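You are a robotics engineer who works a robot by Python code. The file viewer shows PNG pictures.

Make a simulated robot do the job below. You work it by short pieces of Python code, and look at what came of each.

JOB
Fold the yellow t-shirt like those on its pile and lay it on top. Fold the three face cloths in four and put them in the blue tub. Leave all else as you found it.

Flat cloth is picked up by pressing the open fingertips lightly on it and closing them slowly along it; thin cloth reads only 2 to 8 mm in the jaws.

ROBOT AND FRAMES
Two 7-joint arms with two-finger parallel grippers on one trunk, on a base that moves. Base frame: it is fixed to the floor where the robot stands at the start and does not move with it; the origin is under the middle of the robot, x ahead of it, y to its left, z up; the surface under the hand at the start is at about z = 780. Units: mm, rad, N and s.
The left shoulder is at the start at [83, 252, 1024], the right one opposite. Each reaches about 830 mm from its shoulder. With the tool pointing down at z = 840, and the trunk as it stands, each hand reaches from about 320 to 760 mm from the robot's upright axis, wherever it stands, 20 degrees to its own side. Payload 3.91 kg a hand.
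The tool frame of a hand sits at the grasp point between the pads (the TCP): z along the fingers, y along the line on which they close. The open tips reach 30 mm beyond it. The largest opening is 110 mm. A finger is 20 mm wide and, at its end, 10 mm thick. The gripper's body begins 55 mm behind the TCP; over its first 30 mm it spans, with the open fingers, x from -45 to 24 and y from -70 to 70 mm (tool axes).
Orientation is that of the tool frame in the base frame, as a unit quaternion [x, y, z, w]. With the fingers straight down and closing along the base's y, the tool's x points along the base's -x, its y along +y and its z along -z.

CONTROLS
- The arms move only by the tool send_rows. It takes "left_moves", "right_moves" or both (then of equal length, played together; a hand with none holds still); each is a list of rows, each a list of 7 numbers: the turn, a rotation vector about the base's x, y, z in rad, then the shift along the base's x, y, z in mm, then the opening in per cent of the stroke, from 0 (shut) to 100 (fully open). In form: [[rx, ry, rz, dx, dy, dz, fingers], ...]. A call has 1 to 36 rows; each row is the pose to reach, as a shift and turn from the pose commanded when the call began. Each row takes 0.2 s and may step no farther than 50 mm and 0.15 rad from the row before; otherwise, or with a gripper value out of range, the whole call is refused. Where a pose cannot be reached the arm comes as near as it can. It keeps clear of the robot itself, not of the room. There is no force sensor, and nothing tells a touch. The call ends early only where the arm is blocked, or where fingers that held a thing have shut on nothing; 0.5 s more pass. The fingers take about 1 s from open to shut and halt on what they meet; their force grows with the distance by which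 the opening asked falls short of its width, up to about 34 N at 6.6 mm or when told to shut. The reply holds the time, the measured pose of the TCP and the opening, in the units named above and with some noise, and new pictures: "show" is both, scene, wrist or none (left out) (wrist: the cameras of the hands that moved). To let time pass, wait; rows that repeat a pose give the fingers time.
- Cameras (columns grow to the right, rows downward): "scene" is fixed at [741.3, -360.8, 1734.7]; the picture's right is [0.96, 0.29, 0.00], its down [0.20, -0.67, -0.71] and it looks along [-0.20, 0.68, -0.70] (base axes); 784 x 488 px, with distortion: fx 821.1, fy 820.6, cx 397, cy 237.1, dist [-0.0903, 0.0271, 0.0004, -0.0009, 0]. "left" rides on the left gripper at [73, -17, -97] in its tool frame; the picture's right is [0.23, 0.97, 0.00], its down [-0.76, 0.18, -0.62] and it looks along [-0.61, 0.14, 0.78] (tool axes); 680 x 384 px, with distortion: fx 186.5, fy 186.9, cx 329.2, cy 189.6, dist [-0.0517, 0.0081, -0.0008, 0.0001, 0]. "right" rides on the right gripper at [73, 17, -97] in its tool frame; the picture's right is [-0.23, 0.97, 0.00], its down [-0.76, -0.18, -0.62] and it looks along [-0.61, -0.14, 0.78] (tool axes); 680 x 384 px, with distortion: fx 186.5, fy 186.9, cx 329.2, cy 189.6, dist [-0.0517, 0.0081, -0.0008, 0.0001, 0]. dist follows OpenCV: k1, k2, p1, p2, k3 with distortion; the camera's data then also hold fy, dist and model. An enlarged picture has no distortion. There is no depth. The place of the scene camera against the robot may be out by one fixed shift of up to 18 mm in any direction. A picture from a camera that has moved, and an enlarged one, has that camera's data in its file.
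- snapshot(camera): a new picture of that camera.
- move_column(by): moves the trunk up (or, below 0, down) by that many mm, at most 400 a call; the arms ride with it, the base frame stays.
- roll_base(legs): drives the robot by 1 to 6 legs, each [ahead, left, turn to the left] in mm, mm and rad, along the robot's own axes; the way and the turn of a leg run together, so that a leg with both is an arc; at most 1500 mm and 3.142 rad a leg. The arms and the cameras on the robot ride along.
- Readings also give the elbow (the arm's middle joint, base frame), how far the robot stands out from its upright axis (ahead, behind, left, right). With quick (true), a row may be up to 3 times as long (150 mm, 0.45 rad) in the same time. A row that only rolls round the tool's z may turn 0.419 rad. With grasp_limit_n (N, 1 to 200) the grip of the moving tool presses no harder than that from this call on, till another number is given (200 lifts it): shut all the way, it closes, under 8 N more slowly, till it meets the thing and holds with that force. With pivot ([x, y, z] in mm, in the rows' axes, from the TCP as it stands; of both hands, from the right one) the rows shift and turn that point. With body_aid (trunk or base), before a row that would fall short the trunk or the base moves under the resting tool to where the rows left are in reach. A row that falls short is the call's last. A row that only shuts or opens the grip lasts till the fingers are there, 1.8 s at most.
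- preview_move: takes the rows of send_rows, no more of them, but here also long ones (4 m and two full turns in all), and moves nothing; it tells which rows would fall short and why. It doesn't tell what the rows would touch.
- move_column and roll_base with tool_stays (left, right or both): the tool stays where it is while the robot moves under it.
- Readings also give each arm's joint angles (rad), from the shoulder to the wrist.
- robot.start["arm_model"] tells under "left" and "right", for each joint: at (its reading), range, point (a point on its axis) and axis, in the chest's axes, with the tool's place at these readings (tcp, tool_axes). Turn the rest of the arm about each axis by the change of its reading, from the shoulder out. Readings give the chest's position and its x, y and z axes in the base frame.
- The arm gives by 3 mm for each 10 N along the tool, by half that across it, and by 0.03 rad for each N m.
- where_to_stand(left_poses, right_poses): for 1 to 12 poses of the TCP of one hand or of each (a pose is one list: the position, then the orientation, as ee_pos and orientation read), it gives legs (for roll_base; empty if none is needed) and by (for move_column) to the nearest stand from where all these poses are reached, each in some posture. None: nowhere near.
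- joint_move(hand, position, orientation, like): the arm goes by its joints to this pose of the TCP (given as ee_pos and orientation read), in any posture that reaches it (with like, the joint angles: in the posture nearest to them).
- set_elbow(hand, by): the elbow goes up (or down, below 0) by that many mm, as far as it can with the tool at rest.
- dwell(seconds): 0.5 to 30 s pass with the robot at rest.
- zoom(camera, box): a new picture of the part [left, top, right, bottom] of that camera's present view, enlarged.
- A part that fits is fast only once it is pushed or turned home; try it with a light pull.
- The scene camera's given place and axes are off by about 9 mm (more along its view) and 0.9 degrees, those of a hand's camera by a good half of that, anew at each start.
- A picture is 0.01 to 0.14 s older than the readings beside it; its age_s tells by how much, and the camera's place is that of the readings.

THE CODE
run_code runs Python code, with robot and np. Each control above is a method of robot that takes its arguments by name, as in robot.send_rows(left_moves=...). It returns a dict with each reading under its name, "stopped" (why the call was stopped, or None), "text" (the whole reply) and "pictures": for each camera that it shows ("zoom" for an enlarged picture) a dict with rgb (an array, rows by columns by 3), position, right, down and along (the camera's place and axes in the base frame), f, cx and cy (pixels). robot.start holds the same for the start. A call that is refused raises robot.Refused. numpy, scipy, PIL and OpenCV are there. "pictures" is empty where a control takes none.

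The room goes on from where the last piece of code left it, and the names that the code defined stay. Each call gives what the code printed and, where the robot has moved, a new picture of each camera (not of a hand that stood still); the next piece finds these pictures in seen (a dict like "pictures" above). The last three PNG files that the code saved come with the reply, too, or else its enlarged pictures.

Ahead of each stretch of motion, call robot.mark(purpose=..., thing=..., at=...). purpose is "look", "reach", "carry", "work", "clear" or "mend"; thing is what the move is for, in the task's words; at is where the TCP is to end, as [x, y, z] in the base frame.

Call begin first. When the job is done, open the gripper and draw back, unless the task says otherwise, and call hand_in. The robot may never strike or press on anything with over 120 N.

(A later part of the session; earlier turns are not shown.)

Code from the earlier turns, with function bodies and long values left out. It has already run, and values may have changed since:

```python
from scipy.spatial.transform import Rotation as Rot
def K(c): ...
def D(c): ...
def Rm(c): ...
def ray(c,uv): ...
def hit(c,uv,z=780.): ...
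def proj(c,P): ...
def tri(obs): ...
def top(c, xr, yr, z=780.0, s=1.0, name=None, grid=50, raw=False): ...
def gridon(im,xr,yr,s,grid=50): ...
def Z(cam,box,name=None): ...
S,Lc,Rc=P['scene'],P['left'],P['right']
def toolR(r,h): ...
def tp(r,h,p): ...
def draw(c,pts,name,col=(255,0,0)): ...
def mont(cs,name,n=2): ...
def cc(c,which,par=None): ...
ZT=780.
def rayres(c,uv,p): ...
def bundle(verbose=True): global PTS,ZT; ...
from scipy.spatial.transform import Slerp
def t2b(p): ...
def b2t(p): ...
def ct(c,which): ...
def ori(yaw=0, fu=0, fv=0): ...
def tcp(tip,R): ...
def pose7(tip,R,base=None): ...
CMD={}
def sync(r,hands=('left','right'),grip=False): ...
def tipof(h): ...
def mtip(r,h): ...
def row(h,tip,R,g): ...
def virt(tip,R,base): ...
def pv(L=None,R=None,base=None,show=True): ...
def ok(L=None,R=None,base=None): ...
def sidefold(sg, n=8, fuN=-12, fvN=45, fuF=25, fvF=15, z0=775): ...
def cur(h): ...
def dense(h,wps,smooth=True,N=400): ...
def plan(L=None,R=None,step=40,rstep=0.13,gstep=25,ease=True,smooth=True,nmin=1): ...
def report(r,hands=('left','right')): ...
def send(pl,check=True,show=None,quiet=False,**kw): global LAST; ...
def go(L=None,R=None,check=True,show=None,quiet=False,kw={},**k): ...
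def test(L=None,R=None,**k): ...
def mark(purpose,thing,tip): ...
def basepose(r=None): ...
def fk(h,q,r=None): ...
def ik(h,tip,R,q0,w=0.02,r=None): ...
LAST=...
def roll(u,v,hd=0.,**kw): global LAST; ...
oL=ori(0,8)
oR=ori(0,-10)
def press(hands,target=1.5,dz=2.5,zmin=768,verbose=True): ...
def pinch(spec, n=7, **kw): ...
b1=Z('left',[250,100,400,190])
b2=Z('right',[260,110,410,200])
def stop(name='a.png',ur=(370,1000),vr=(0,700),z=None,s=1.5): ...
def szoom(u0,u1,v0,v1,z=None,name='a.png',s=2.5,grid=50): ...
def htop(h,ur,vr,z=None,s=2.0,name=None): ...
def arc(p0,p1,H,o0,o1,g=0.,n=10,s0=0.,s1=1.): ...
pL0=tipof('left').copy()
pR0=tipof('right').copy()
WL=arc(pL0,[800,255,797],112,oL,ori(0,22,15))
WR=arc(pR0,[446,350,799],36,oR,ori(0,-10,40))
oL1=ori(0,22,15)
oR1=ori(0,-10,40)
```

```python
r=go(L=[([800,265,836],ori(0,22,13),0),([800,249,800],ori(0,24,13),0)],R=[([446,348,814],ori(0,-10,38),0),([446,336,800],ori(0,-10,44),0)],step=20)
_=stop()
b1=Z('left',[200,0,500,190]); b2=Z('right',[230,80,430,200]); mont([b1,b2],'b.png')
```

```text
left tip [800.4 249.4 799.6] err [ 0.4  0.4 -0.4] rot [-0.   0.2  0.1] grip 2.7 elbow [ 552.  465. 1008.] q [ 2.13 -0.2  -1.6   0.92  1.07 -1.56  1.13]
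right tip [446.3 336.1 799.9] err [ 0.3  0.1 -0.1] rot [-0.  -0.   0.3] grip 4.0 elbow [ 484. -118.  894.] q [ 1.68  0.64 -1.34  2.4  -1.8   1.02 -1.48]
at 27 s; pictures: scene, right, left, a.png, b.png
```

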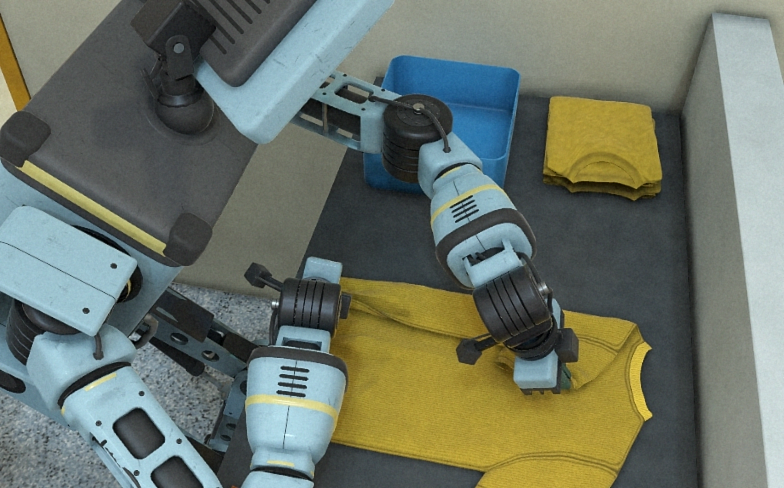

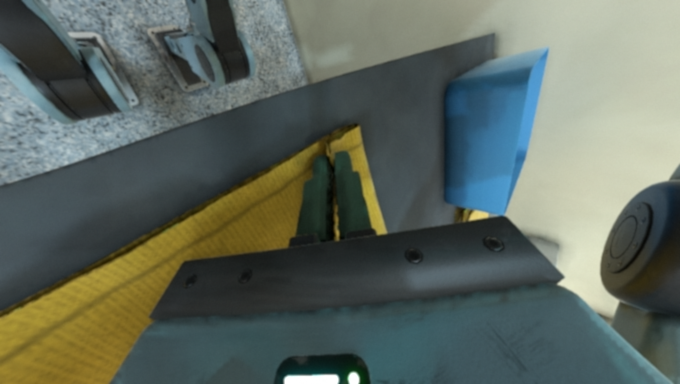

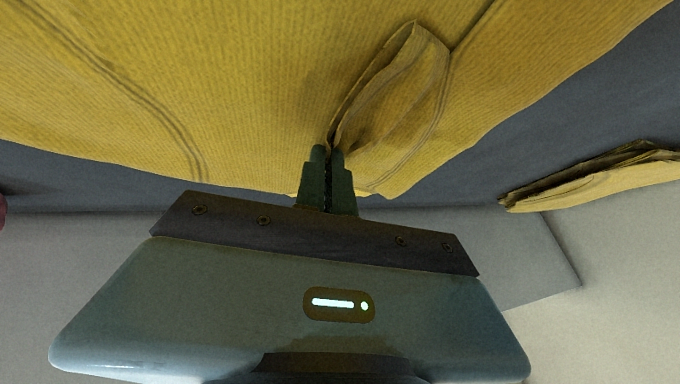

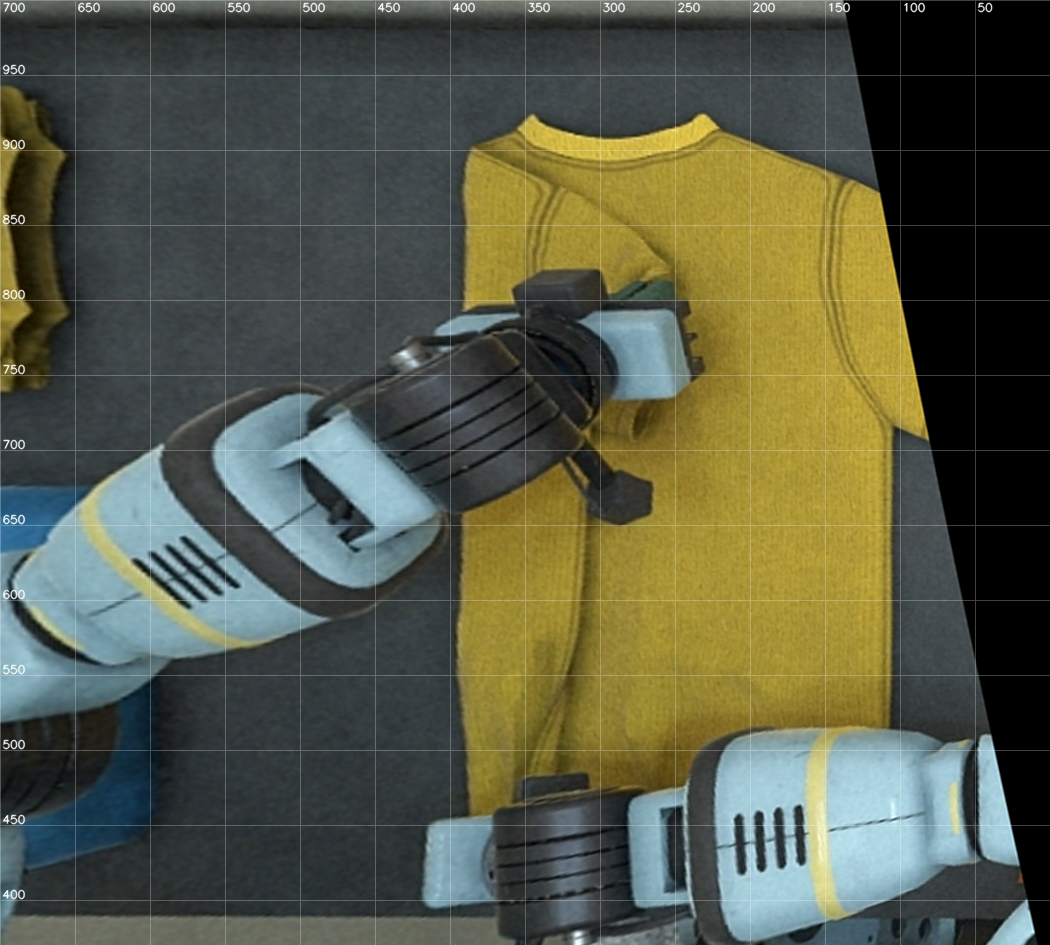

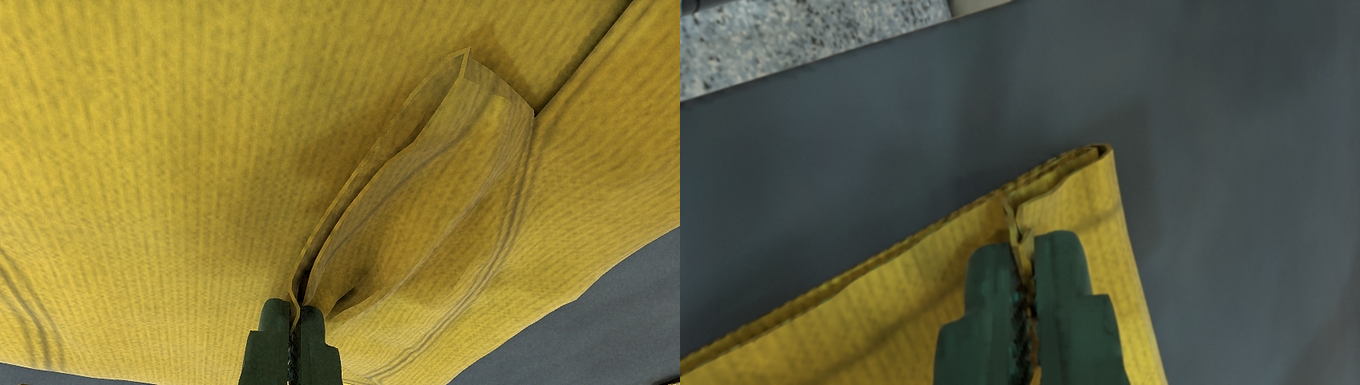

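```python
mark('clear','yellow t-shirt',[790,215,860])
r=go(L=[([800,248,802],ori(0,24,12),20),([800,222,808],ori(0,24,5),26),([795,200,835],ori(0,24,0),34),([780,200,870],ori(0,20,0),40)],
     R=[([446,335,805],ori(0,-10,44),20),([446,310,813],ori(0,-10,35),26),([450,280,840],ori(0,-10,22),34),([465,240,880],ori(0,-8,8),40)],step=25,gstep=12)
_=stop()
```

```text
left tip [779.7 200.3 869.3] err [-0.3  0.3 -0.7] rot [0.1 0.1 0. ] grip 40.4 elbow [ 553.  466. 1038.] q [ 2.21 -0.19 -1.43  0.95  1.2  -1.55  1.13]
right tip [464.5 240.3 880.4] err [-0.5  0.3  0.4] rot [-0.2 -0.1 -0.1] grip 39.0 elbow [ 532.  -88. 1026.] q [ 2.15  0.53 -1.29  2.31 -1.29  1.62 -1.33]
at 29 s; pictures: scene, right, left, a.png
```

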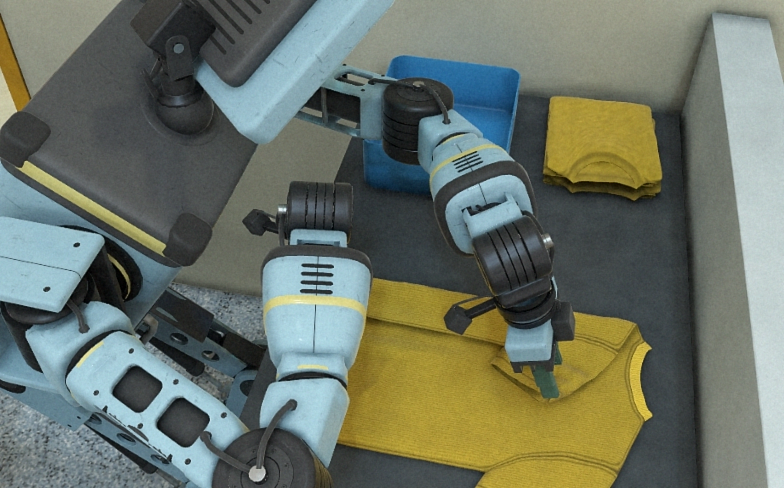

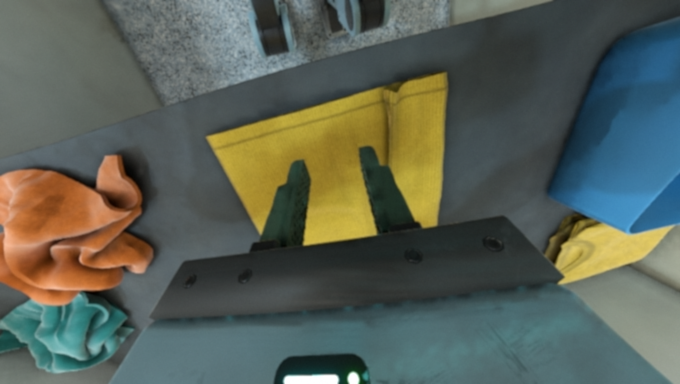

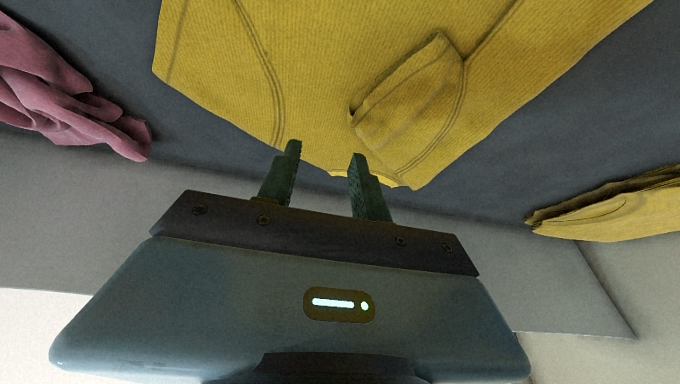

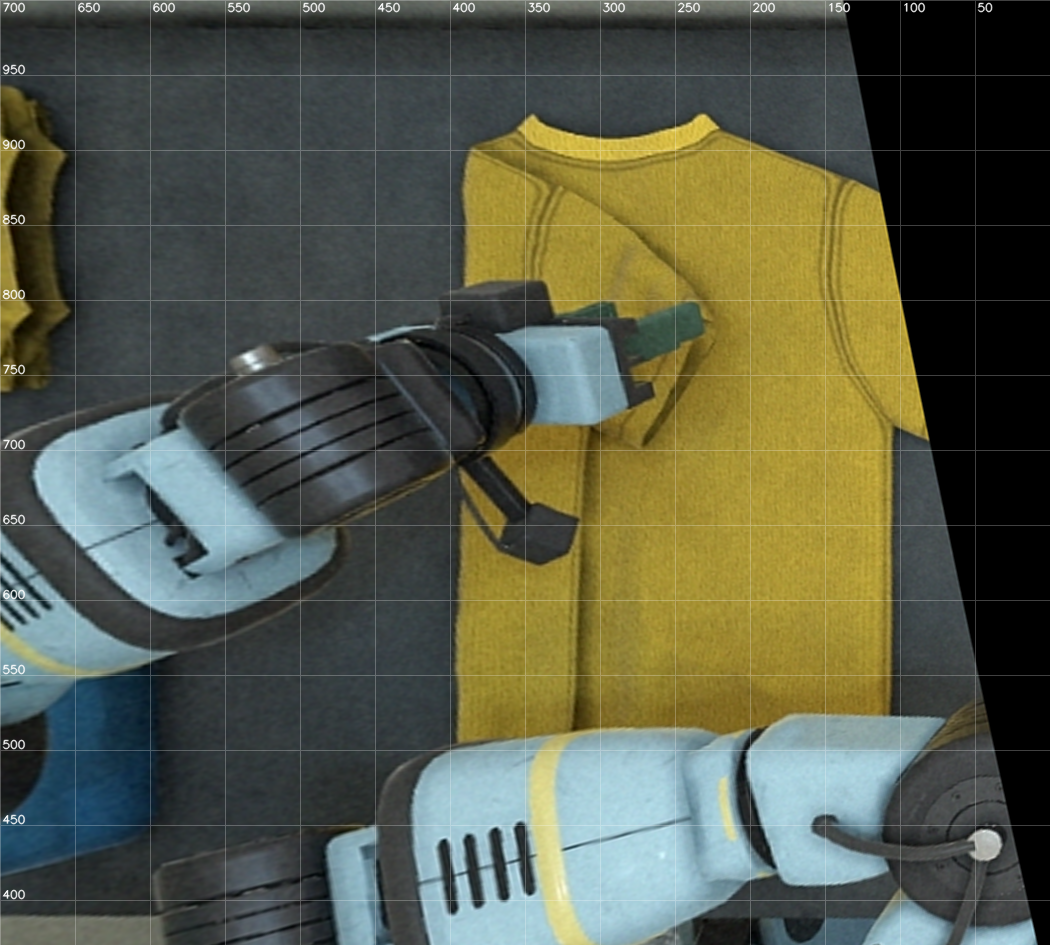

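```python
B2=(150,264,0.)
mark('reach','yellow t-shirt, right sleeve and hem corner',[797,20,860])
Lw=[([730,290,885],ori(0,12,0),46),([570,320,890],ori(0,0,0),50),(*virt([447,118,860],ori(0,-10),B2),50)]
Rw=[([520,110,890],ori(0,0,0),46),([650,50,890],ori(0,5,0),54),(*virt([795,20,865],ori(0,8),B2),54)]
r=go(L=Lw,R=Rw)
r=roll(*B2)
c1=Z('left',[260,95,380,165]); c2=Z('right',[270,80,390,150]); mont([c1,c2],'b.png')
_=stop()
```

```text
left tip [444.4 162.9 859.8] err [-0.1  0.6 -0.2] rot [0.1 0.1 0.1] grip 50.4 elbow [ 550.  460. 1033.] q [ 2.18 -0.21 -1.43  1.68  1.77 -1.66  1.91]
right tip [792.5  64.6 864.8] err [ 0.1  0.9 -0.2] rot [-0.  -0.2  0.1] grip 54.0 elbow [ 517. -115. 1022.] q [ 2.14  0.62 -1.34  1.36 -1.74  1.67 -2.42]
base [ 1.48236e+02  2.63774e+02 -2.00000e-03] None [680.0, 320.0, 320.0, 500.0]
left tip [446.8 117.1 859.8] err [0. 0. 0.] rot [0. 0. 0.] grip 50.4 elbow [ 553.  414. 1033.] q [ 2.18 -0.21 -1.43  1.68  1.77 -1.66  1.91]
right tip [794.9  18.2 864.4] err [0. 0. 0.] rot [0. 0. 0.] grip 54.0 elbow [ 520. -160. 1022.] q [ 2.14  0.62 -1.34  1.37 -1.74  1.67 -2.42]
at 34 s; pictures: scene, right, left, b.png, a.png
```

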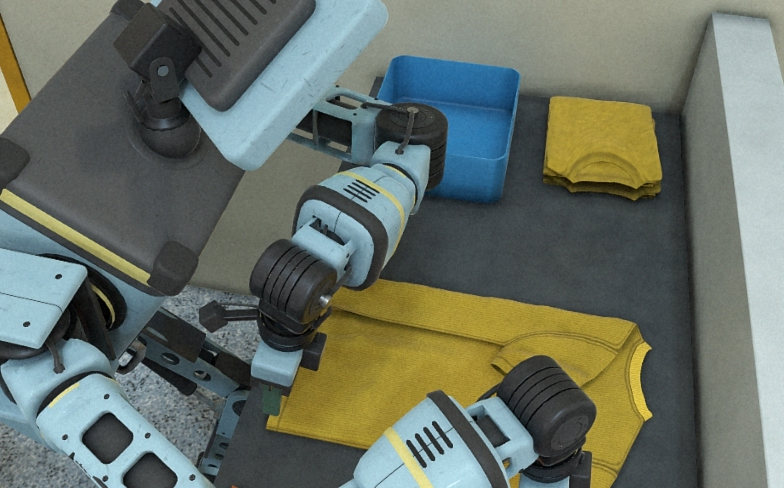

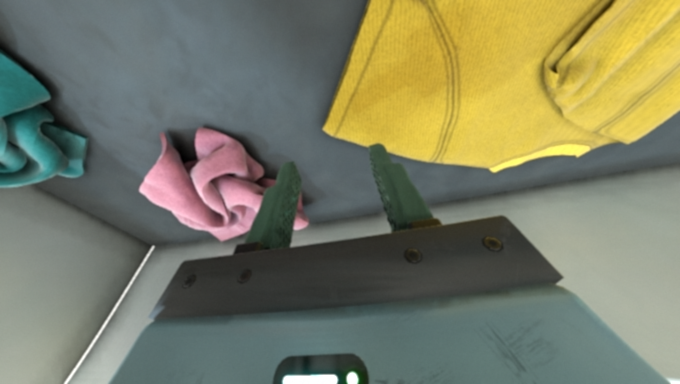

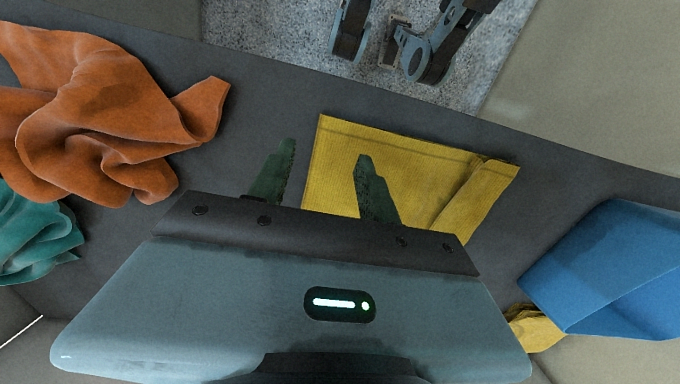

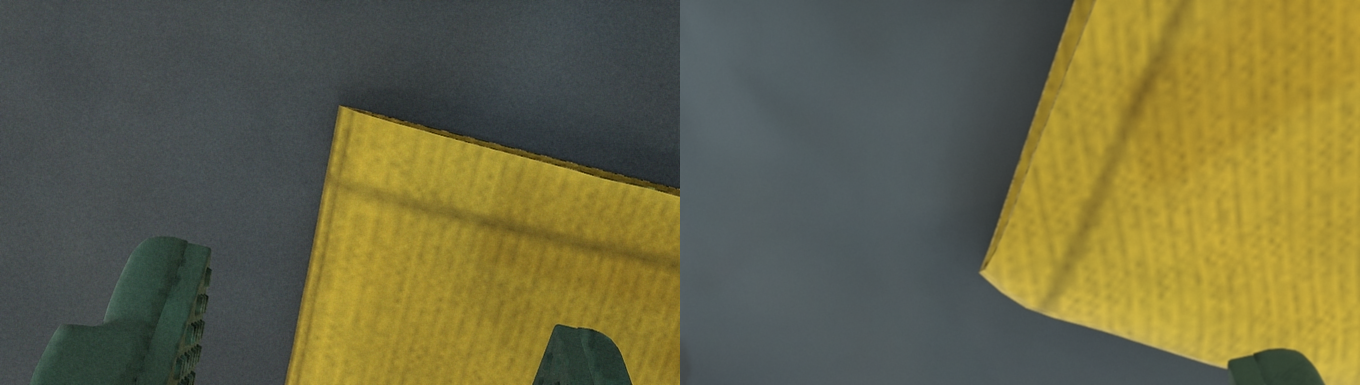

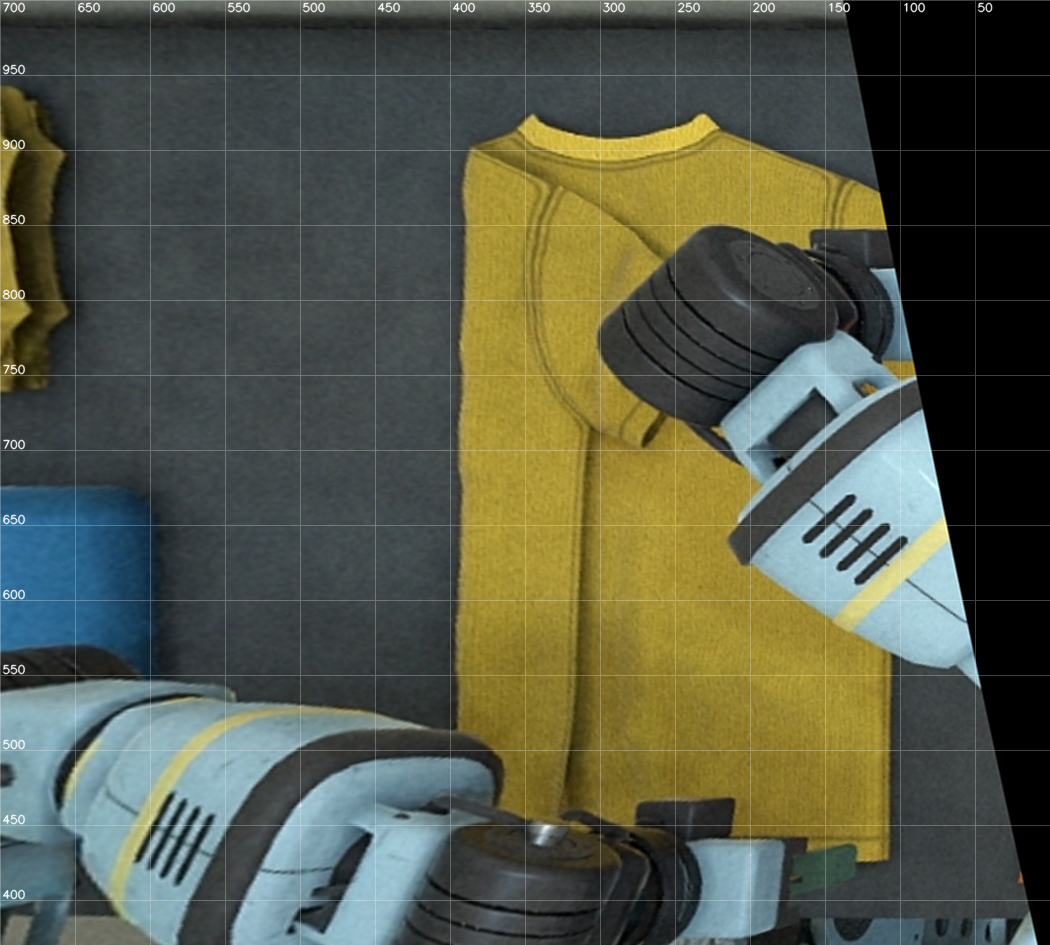

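```python
P5=dict(seen)
hc=hit(ct(c1,'left'),(340,106),783); sc=hit(ct(c2,'right'),(980-680,272),783); print(hc,sc)
mark('reach','yellow t-shirt, right sleeve and hem corner',[sc[0]-4,sc[1]+9,780])
oL=ori(0,-10); oR=ori(0,8)
tL=np.array([hc[0]+16,hc[1]+9,786]); tR=np.array([sc[0]-4,sc[1]+9,786])
r=go(L=[(tL,oL,50)],R=[(tR,oR,54)],step=30)
def press(hands,target=1.2,dz=2.5,zmin=768,verbose=True):
    r=LAST; out={}
    while True:
        err={h:mtip(r,h)[2]-tipof(h)[2] for h in hands}
        if verbose: print({h:(round(tipof(h)[2],1),round(err[h],1)) for h in hands})
        todo=[h for h in hands if err[h]<target and tipof(h)[2]-dz>=zmin]
        if not todo: break
        r=send({h:[(tipof(h)-[0,0,dz],CMD[h][1],CMD[h][2])] for h in todo},check=False,quiet=True)
    return {h:mtip(r,h)[2] for h in hands}
zc=press(('left','right'),zmin=773,dz=3); print(zc)
c1=Z('left',[260,115,400,195]); c2=Z('right',[260,115,400,195]); mont([c1,c2],'b.png')
```

```text
[424.63050564 107.0571099  783.        ] [807.27077752   7.78860082 783.        ]
left tip [440.2 116.  785.8] err [-0.4 -0.1 -0.2] rot [ 0.1  0.1 -0.2] grip 50.4 elbow [552. 416. 990.] q [ 2.06 -0.21 -1.56  1.7   1.64 -1.56  1.91]
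right tip [803.4  17.6 786.5] err [0.2 0.9 0.5] rot [-0.  -0.2 -0. ] grip 54.0 elbow [ 520. -158.  986.] q [ 2.02  0.61 -1.38  1.33 -1.81  1.54 -2.44]
{'left': (np.float64(786.0), np.float64(-0.2)), 'right': (np.float64(786.0), np.float64(0.5))}
{'left': (np.float64(783.0), np.float64(0.3)), 'right': (np.float64(783.0), np.float64(3.0))}
{'left': (np.float64(780.0), np.float64(1.9)), 'right': (np.float64(783.0), np.float64(3.0))}
{'left': np.float64(781.8548492039038), 'right': np.float64(786.0036662733477)}
at 36 s; pictures: scene, right, left, b.png
```

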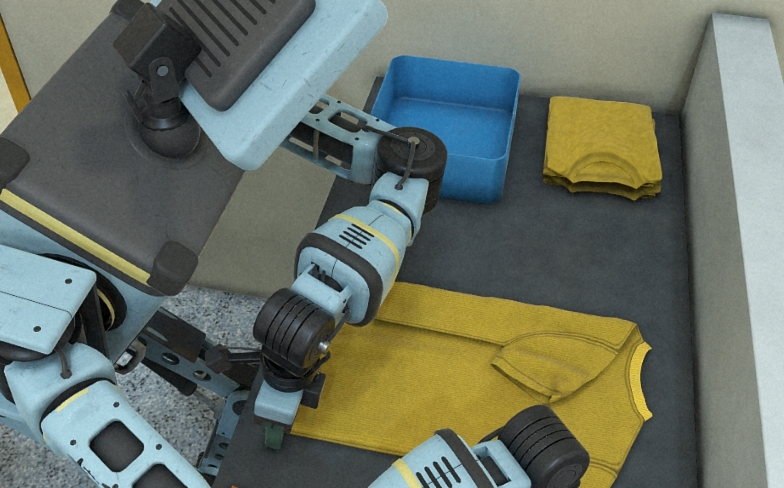

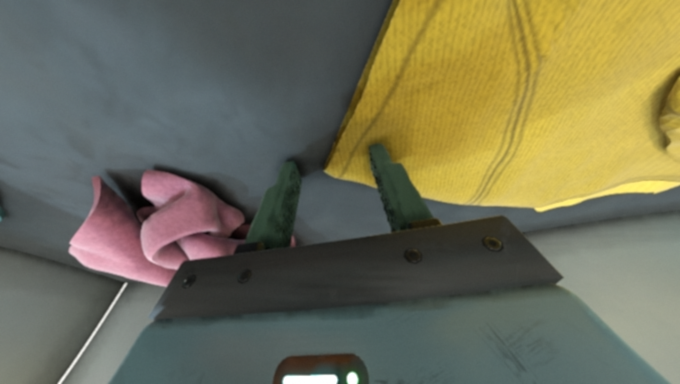

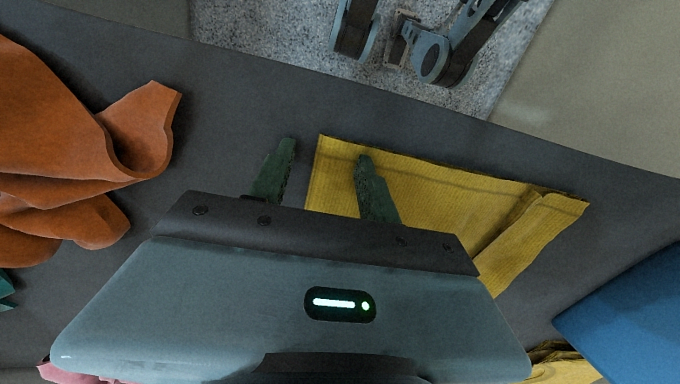

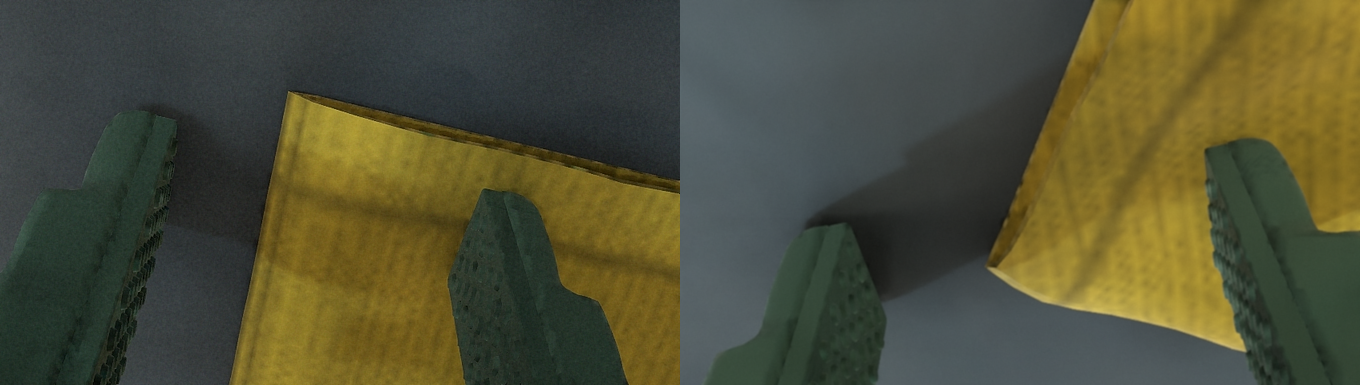

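```python
def pinch(spec,n=7,**kw):
    pl={}
    for h,(z,sh) in spec.items():
        t0,o,g0=cur(h); t0=t0.copy(); t0[2]=z; sh=np.array(sh,float); w=[]
        gs=[g0]+[g0+(13-g0)*i/n for i in range(1,n+1)]+[0.,0.,0.]
        for i in range(len(gs)-1):
            w.append((t0+sh*min(1,(g0-gs[i+1])/(g0-5)),o,gs[i]))
        pl[h]=w
    return send(pl,check=False,**kw)
mark('work','yellow t-shirt, pinch the right side',[803,40,785])
r=pinch({'left':(780.4,[0,21,0]),'right':(784.5,[0,23,0])})
c1=Z('left',[260,115,400,195]); c2=Z('right',[260,115,400,195]); mont([c1,c2],'b.png')
_=stop()
```

```text
left tip [440.5 137.2 781.9] err [-0.2  0.2  1.5] rot [-0.1  0.2  0.1] grip 3.8 elbow [558. 436. 990.] q [ 2.07 -0.14 -1.57  1.78  1.64 -1.54  1.92]
right tip [803.2  40.2 786.1] err [-0.   0.4  1.6] rot [ 0.1 -0.2 -0. ] grip 2.9 elbow [ 526. -146.  985.] q [ 2.02  0.57 -1.38  1.33 -1.82  1.54 -2.4 ]
at 43 s; pictures: scene, right, left, b.png, a.png
```

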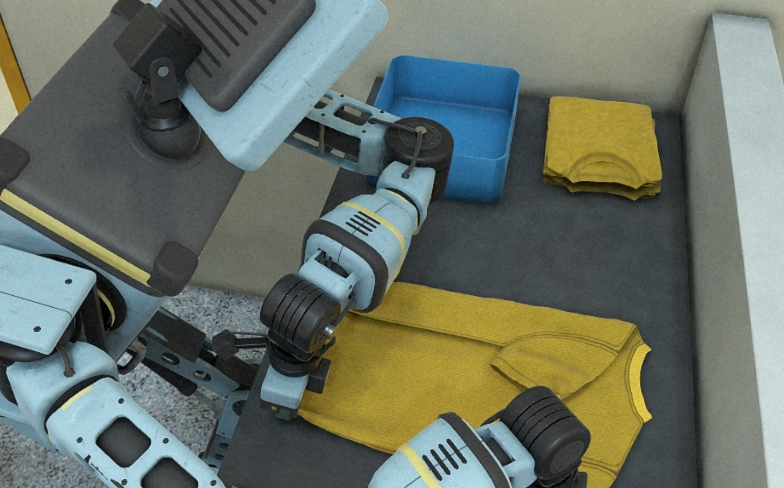

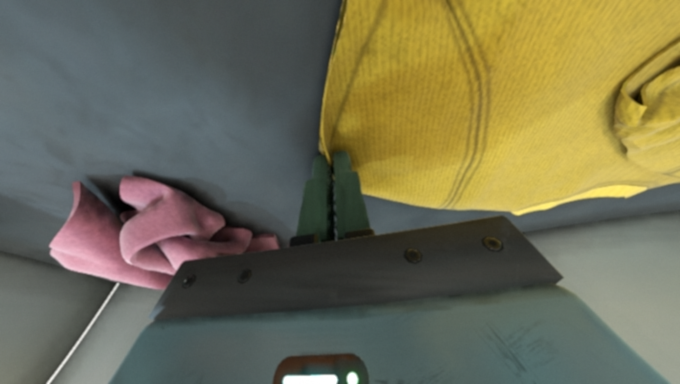

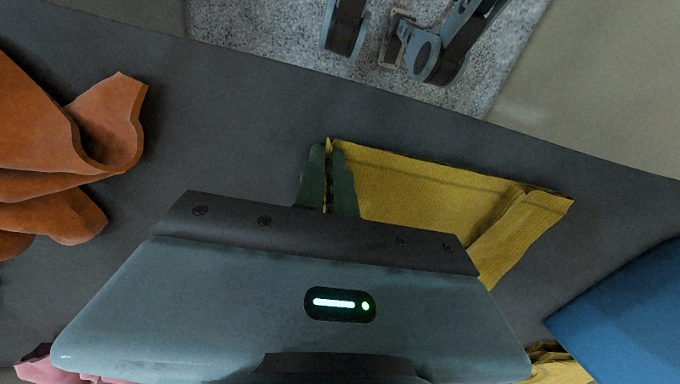

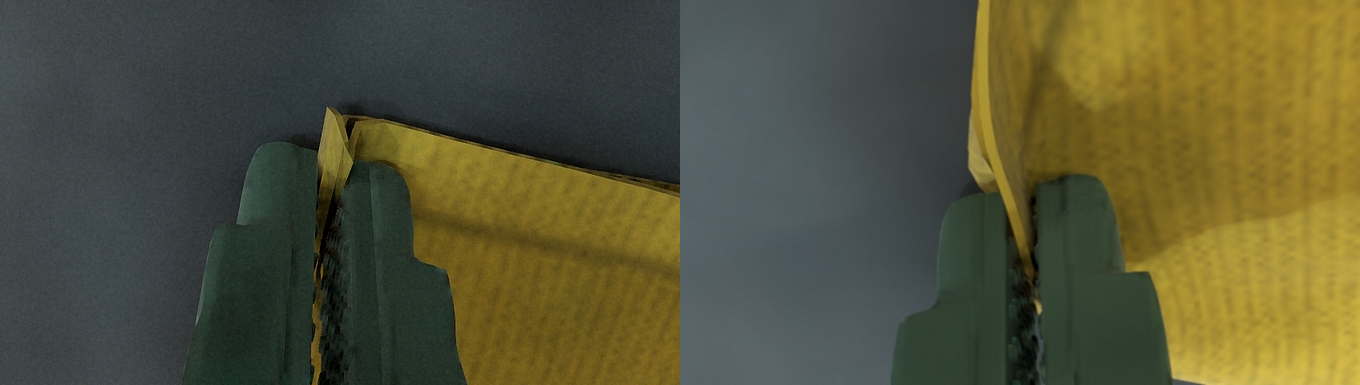

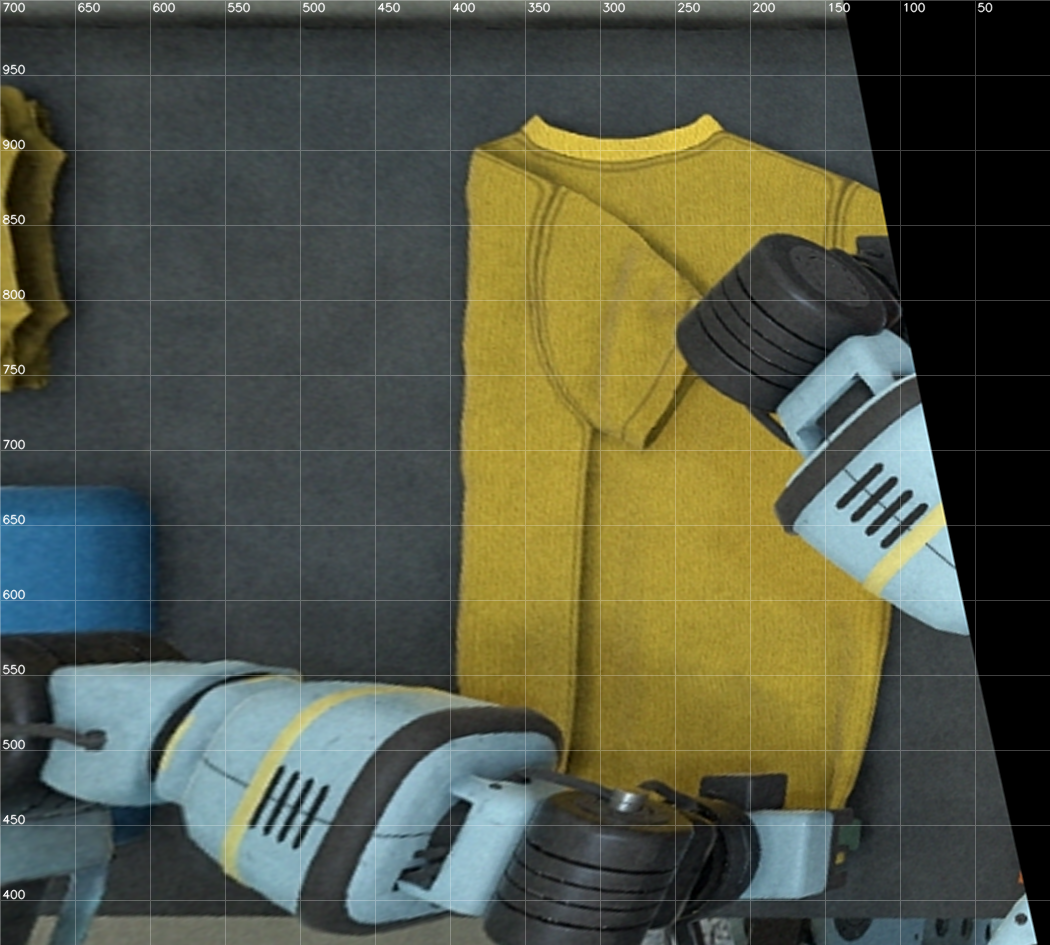

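```python
mark('work','yellow t-shirt, fold the right side in',[803,326,808])
pL0=tipof('left').copy(); pR0=tipof('right').copy()
oL1=ori(0,-10,-20); oR1=ori(0,24,-13)
WL=arc(pL0,[440,255,799],42,oL,oL1); WR=arc(pR0,[803,326,810],115,oR,oR1)
r=go(L=WL,R=WR,step=22)
_=stop()
c1=Z('left',[230,80,430,200]); c2=Z('right',[200,0,500,190]); mont([c1,c2],'b.png')
```

```text
left tip [439.9 254.9 798.8] err [-0.1 -0.1 -0.2] rot [-0.1 -0.2 -0. ] grip 3.6 elbow [540. 629. 956.] q [ 1.94  0.44 -1.44  2.34  1.49 -1.35  1.87]
right tip [803.1 326.6 810.3] err [0.1 0.6 0.3] rot [ 0.  -0.2  0.2] grip 2.9 elbow [ 551.  112. 1015.] q [ 2.14 -0.22 -1.59  0.89 -2.06  1.56 -2.02]
at 48 s; pictures: scene, right, left, a.png, b.png
```

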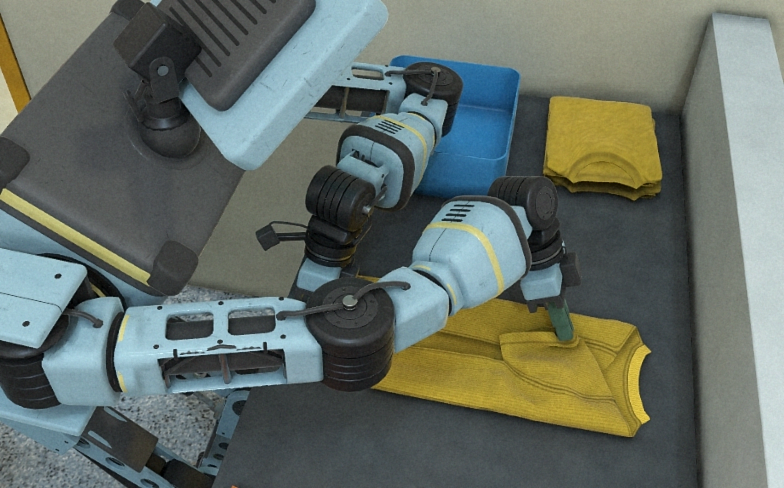

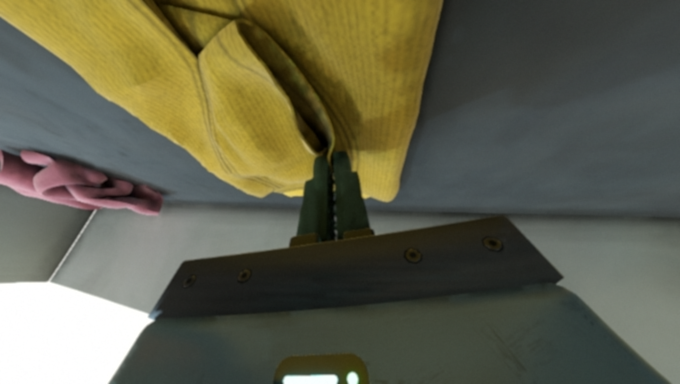

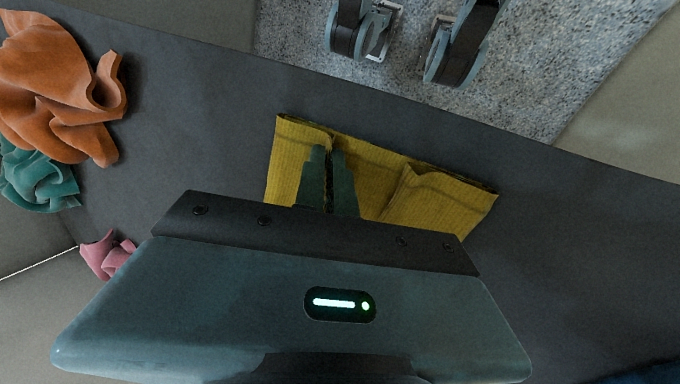

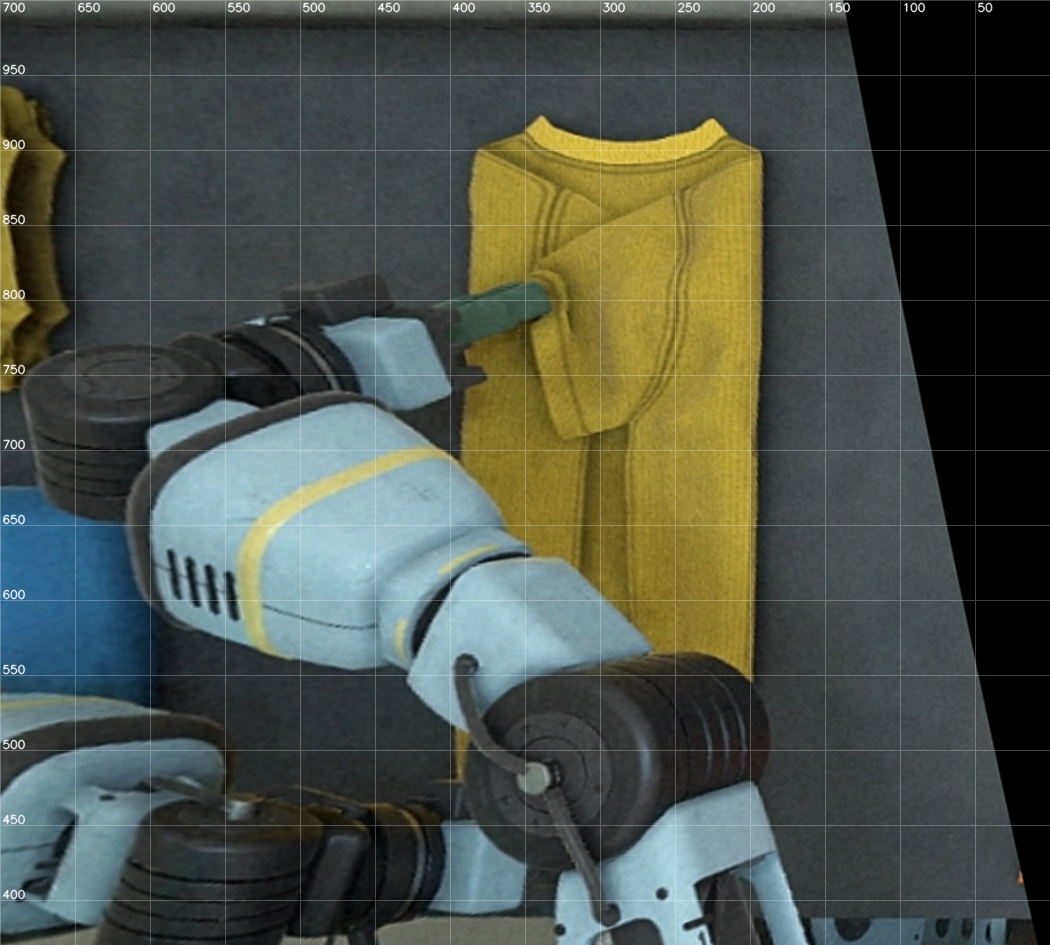

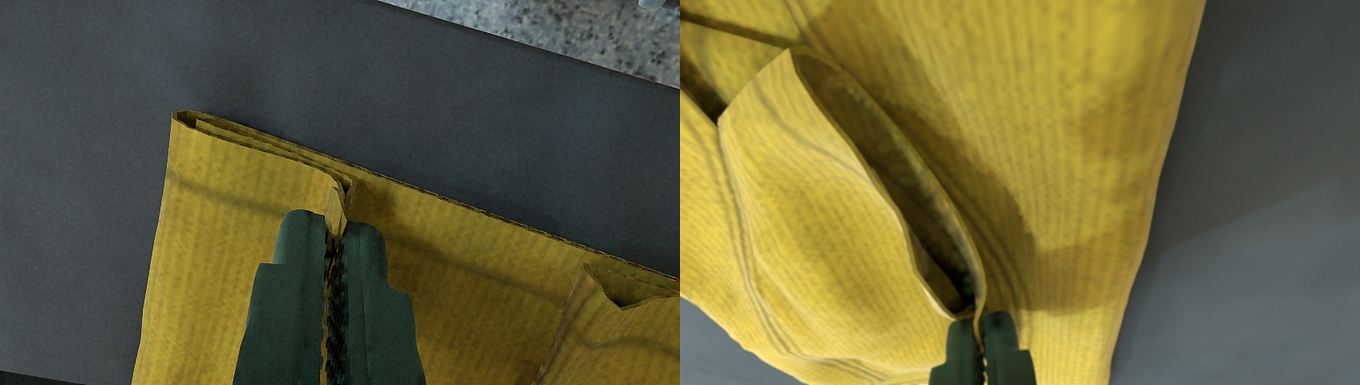

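```python
mark('clear','yellow t-shirt',[770,360,875])
r=go(L=[([440,256,802],ori(0,-10,-19),20),([440,280,808],ori(0,-10,-10),26),([443,308,828],ori(0,-10,-2),34),([450,340,875],ori(0,-8,0),42)],
     R=[([803,327,812],ori(0,24,-12),20),([803,352,817],ori(0,24,-5),26),([797,372,842],ori(0,24,0),34),([770,360,880],ori(0,18,0),42)],step=25,gstep=12)
_=stop()
c1=Z('left',[150,20,450,200]); c2=Z('right',[150,0,450,190]); mont([c1,c2],'b.png')
```

```text
left tip [449.7 340.7 875.7] err [-0.3  0.7  0.7] rot [0.  0.  0.1] grip 40.7 elbow [ 545.  637. 1038.] q [ 2.19  0.47 -1.34  2.33  1.89 -1.69  1.9 ]
right tip [769.9 360.3 880.1] err [-0.1  0.3  0.1] rot [0.1 0.  0.1] grip 40.7 elbow [ 556.   92. 1044.] q [ 2.22 -0.16 -1.41  1.01 -1.9   1.6  -2.  ]
at 50 s; pictures: scene, right, left, a.png, b.png
```

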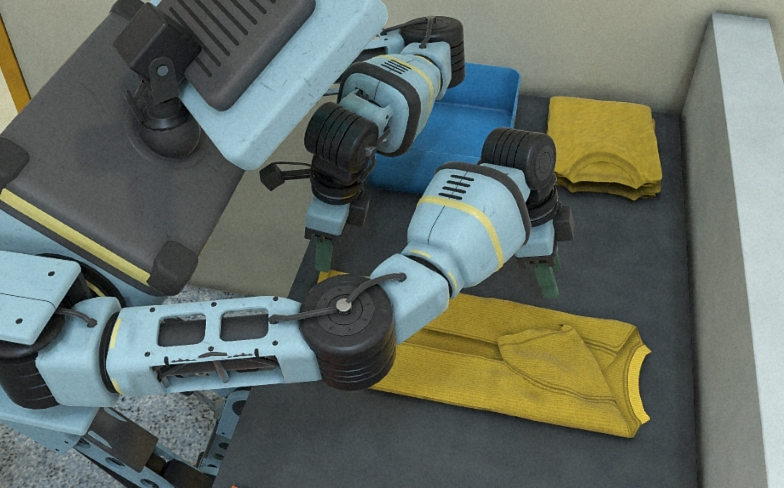

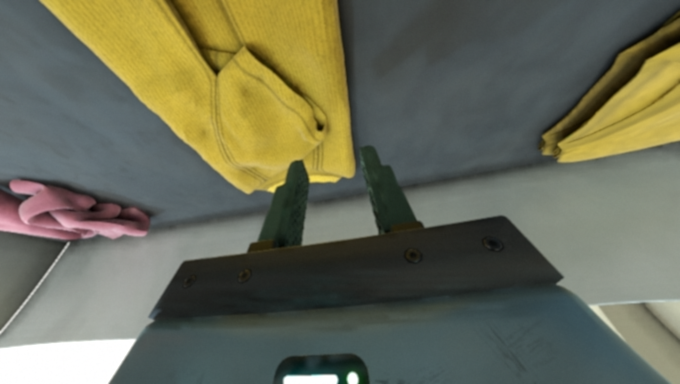

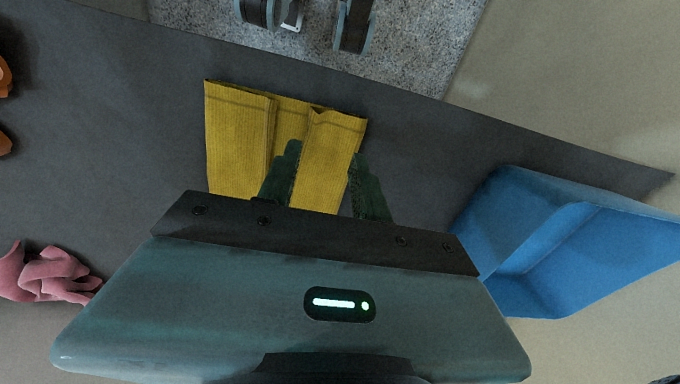

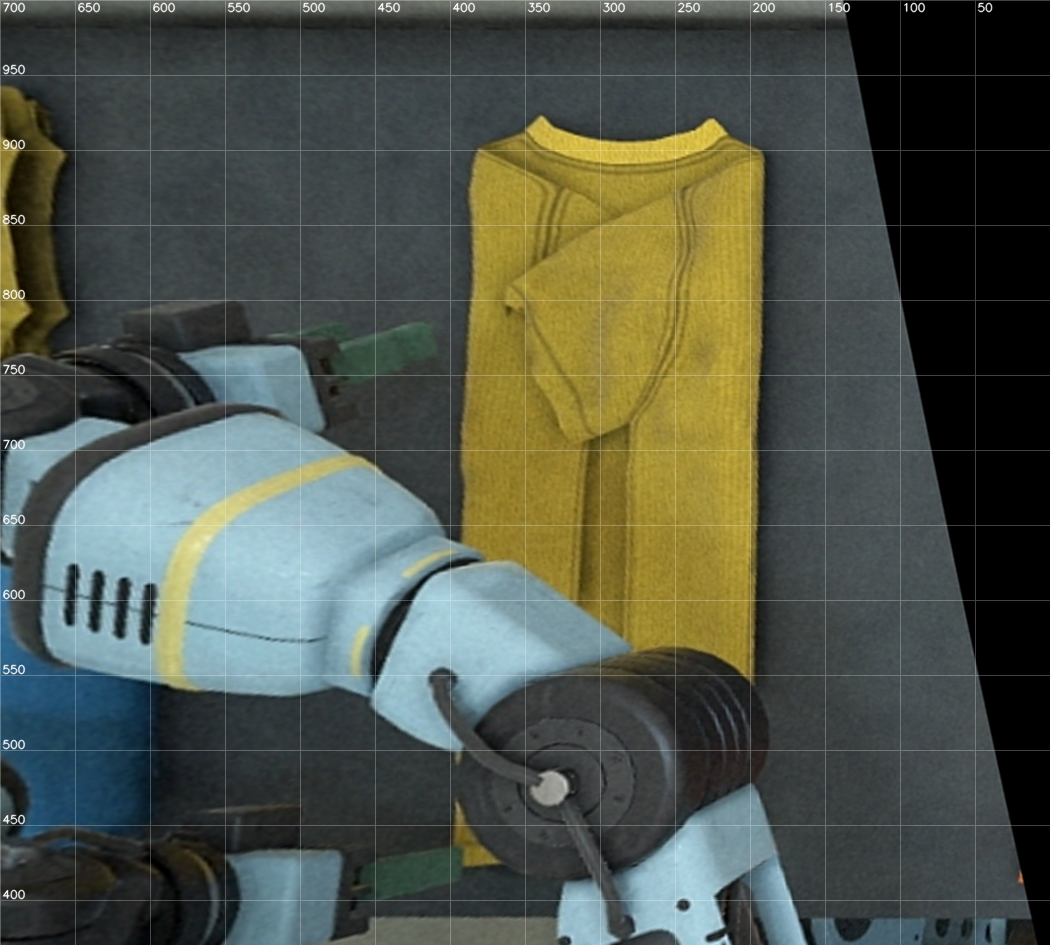

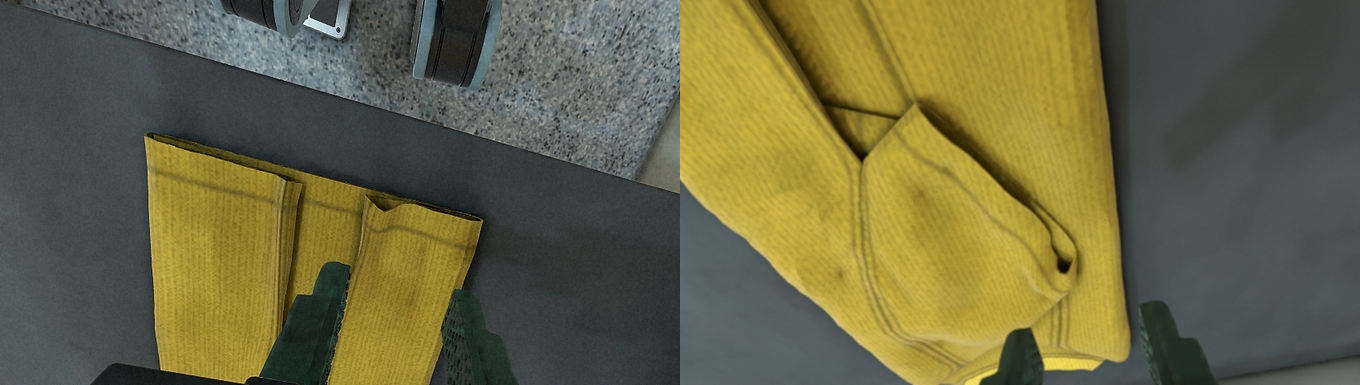

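```python
cl=ct(c1,'left'); hR=hit(cl,(146,133),785); hL=hit(cl,(483,219),785); print(hR,hL)
oLh=ori(-90,2,-4); oRh=ori(-90,2,14)
Lw=[([445,385,880],ori(-45,-3,0),48),([438,372,850],oLh,52)]
Rw=[([680,230,890],ori(-30,10,5),46),([520,205,880],ori(-70,4,12),50),([438,222,850],oRh,52)]
print(ok(L=Lw+[([436,372,785],oLh),([457,372,785],oLh),([470,372,900],ori(-90,0,-4)),([540,372,1010],ori(-90,0,-4)),([680,372,930],ori(-90,-10,-4)),([760,372,810],ori(-90,-20,-4)),([790,372,785],ori(-90,-10,-4))],
         R=Rw[1:]+[([436,222,785],oRh),([457,222,785],oRh),([470,222,900],ori(-90,0,14)),([540,222,1010],ori(-90,0,14)),([680,222,930],ori(-90,-10,14)),([760,222,810],ori(-90,-20,14)),([790,222,785],ori(-90,-10,14))]))
pl=test(L=Lw,R=Rw)
```

```text
[423.57789091 201.8751532  785.        ] [424.38315226 387.4622374  785.        ]
l:row 2, 3, 4 (row 2: joint 4 at its end (1 is at the shoulder); short by 20.0 mm and 0.471 rad; the last pose i | r:row 3 (row 3: joint 4 at its end (1 is at the shoulder); short by 44.0 mm and 0.0 rad; another posture of the 
16 rows: left hand would fall short: row 13, 14, 15, 16 (row 13: joint 4 at its end (1 is at the shoulder); short by 7.0 mm and 0.105 rad; the last pose is in reach with the trunk moved by 150.0 mm; with body_aid the robot looks for a place from which the rows are in reach)
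at 50 s; pictures: scene
```

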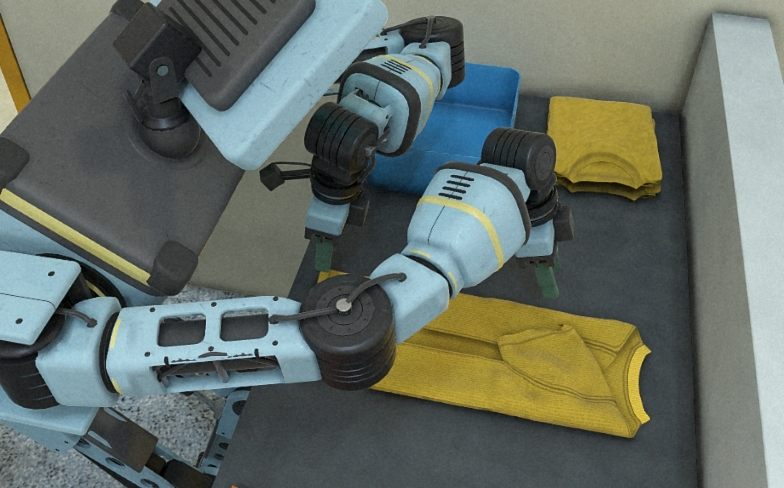

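```python
def seq(v,fv):
    return [([438,v,850],ori(-90,2,fv)),([436,v,785],ori(-90,2,fv)),([457,v,785],ori(-90,2,fv)),([470,v,900],ori(-90,0,fv)),([520,v,1040],ori(-90,0,fv)),([630,v,930],ori(-90,-10,fv)),([710,v,815],ori(-90,-22,fv)),([740,v,785],ori(-90,-10,fv))]
for u0 in (95,110,125):
    for fl,fr in ((0,0),(0,6),(-4,8)):
        b=(u0,295,0)
        print(u0,fl,fr,ok(L=[([445,385,880],ori(-45,-3,0))]+seq(367,fl),R=[([540,190,880],ori(-60,4,8))]+seq(222,fr),base=b))
```

```text
95 0 0 ok
95 0 6 ok
95 -4 8 ok
110 0 0 ok
110 0 6 ok
110 -4 8 ok
125 0 0 l:row 6 (row 6: the arm would meet the robot's body; short by 12.0 mm and 0.0 rad; the last pose is in reach wit
125 0 6 l:row 6 (row 6: the arm would meet the robot's body; short by 12.0 mm and 0.0 rad; the last pose is in reach wit
125 -4 8 ok
at 50 s; pictures: scene
```

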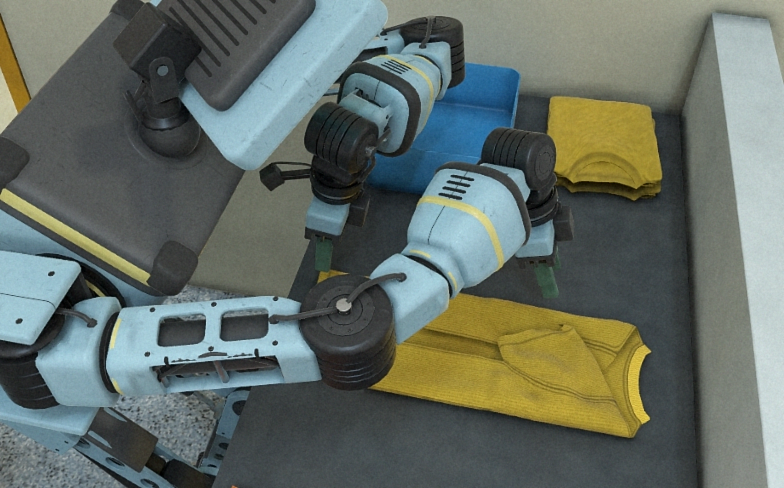

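```python
mark('reach','yellow t-shirt, hem corners',[437,295,785])
r=roll(112,295)
oLh=ori(-90,2,-2); oRh=ori(-90,2,6)
Lw=[([428,378,872],ori(-35,-4,0),48),([436,372,862],ori(-70,0,0),50),([437,367,830],oLh,52)]
Rw=[([650,260,885],ori(-30,10,5),46),([510,210,872],ori(-70,4,7),50),([437,222,830],oRh,52)]
r=go(L=Lw,R=Rw)
a=htop('left',(370,520),(170,420),z=785,s=3); b=htop('right',(370,520),(170,420),z=789,s=3); mont([a,b],'b.png')
```

```text
base [ 1.13293e+02  2.96159e+02 -2.00000e-03] None [630.0, 320.0, 450.0, 320.0]
left tip [414.3 372.1 875.3] err [ 0. -0.  0.] rot [0. 0. 0.] grip 40.7 elbow [ 508.  669. 1038.] q [ 2.19  0.47 -1.34  2.33  1.89 -1.69  1.9 ]
right tip [734.5 391.7 880.5] err [0. 0. 0.] rot [0. 0. 0.] grip 40.7 elbow [ 520.  124. 1044.] q [ 2.22 -0.16 -1.41  1.01 -1.9   1.6  -2.  ]
left tip [436.3 367.9 829.8] err [-0.7  0.9 -0.2] rot [-0.1 -0.1 -0.2] grip 52.6 elbow [ 507.  671. 1003.] q [ 2.08  0.47 -1.4   2.4   1.57 -1.7   0.35]
right tip [436.2 222.3 829.3] err [-0.8  0.3 -0.7] rot [ 0.1 -0.2 -0.1] grip 52.6 elbow [498. -96. 987.] q [ 2.02  0.51 -1.35  2.43 -1.61  1.68  0.32]
at 55 s; pictures: scene, right, left, b.png
```

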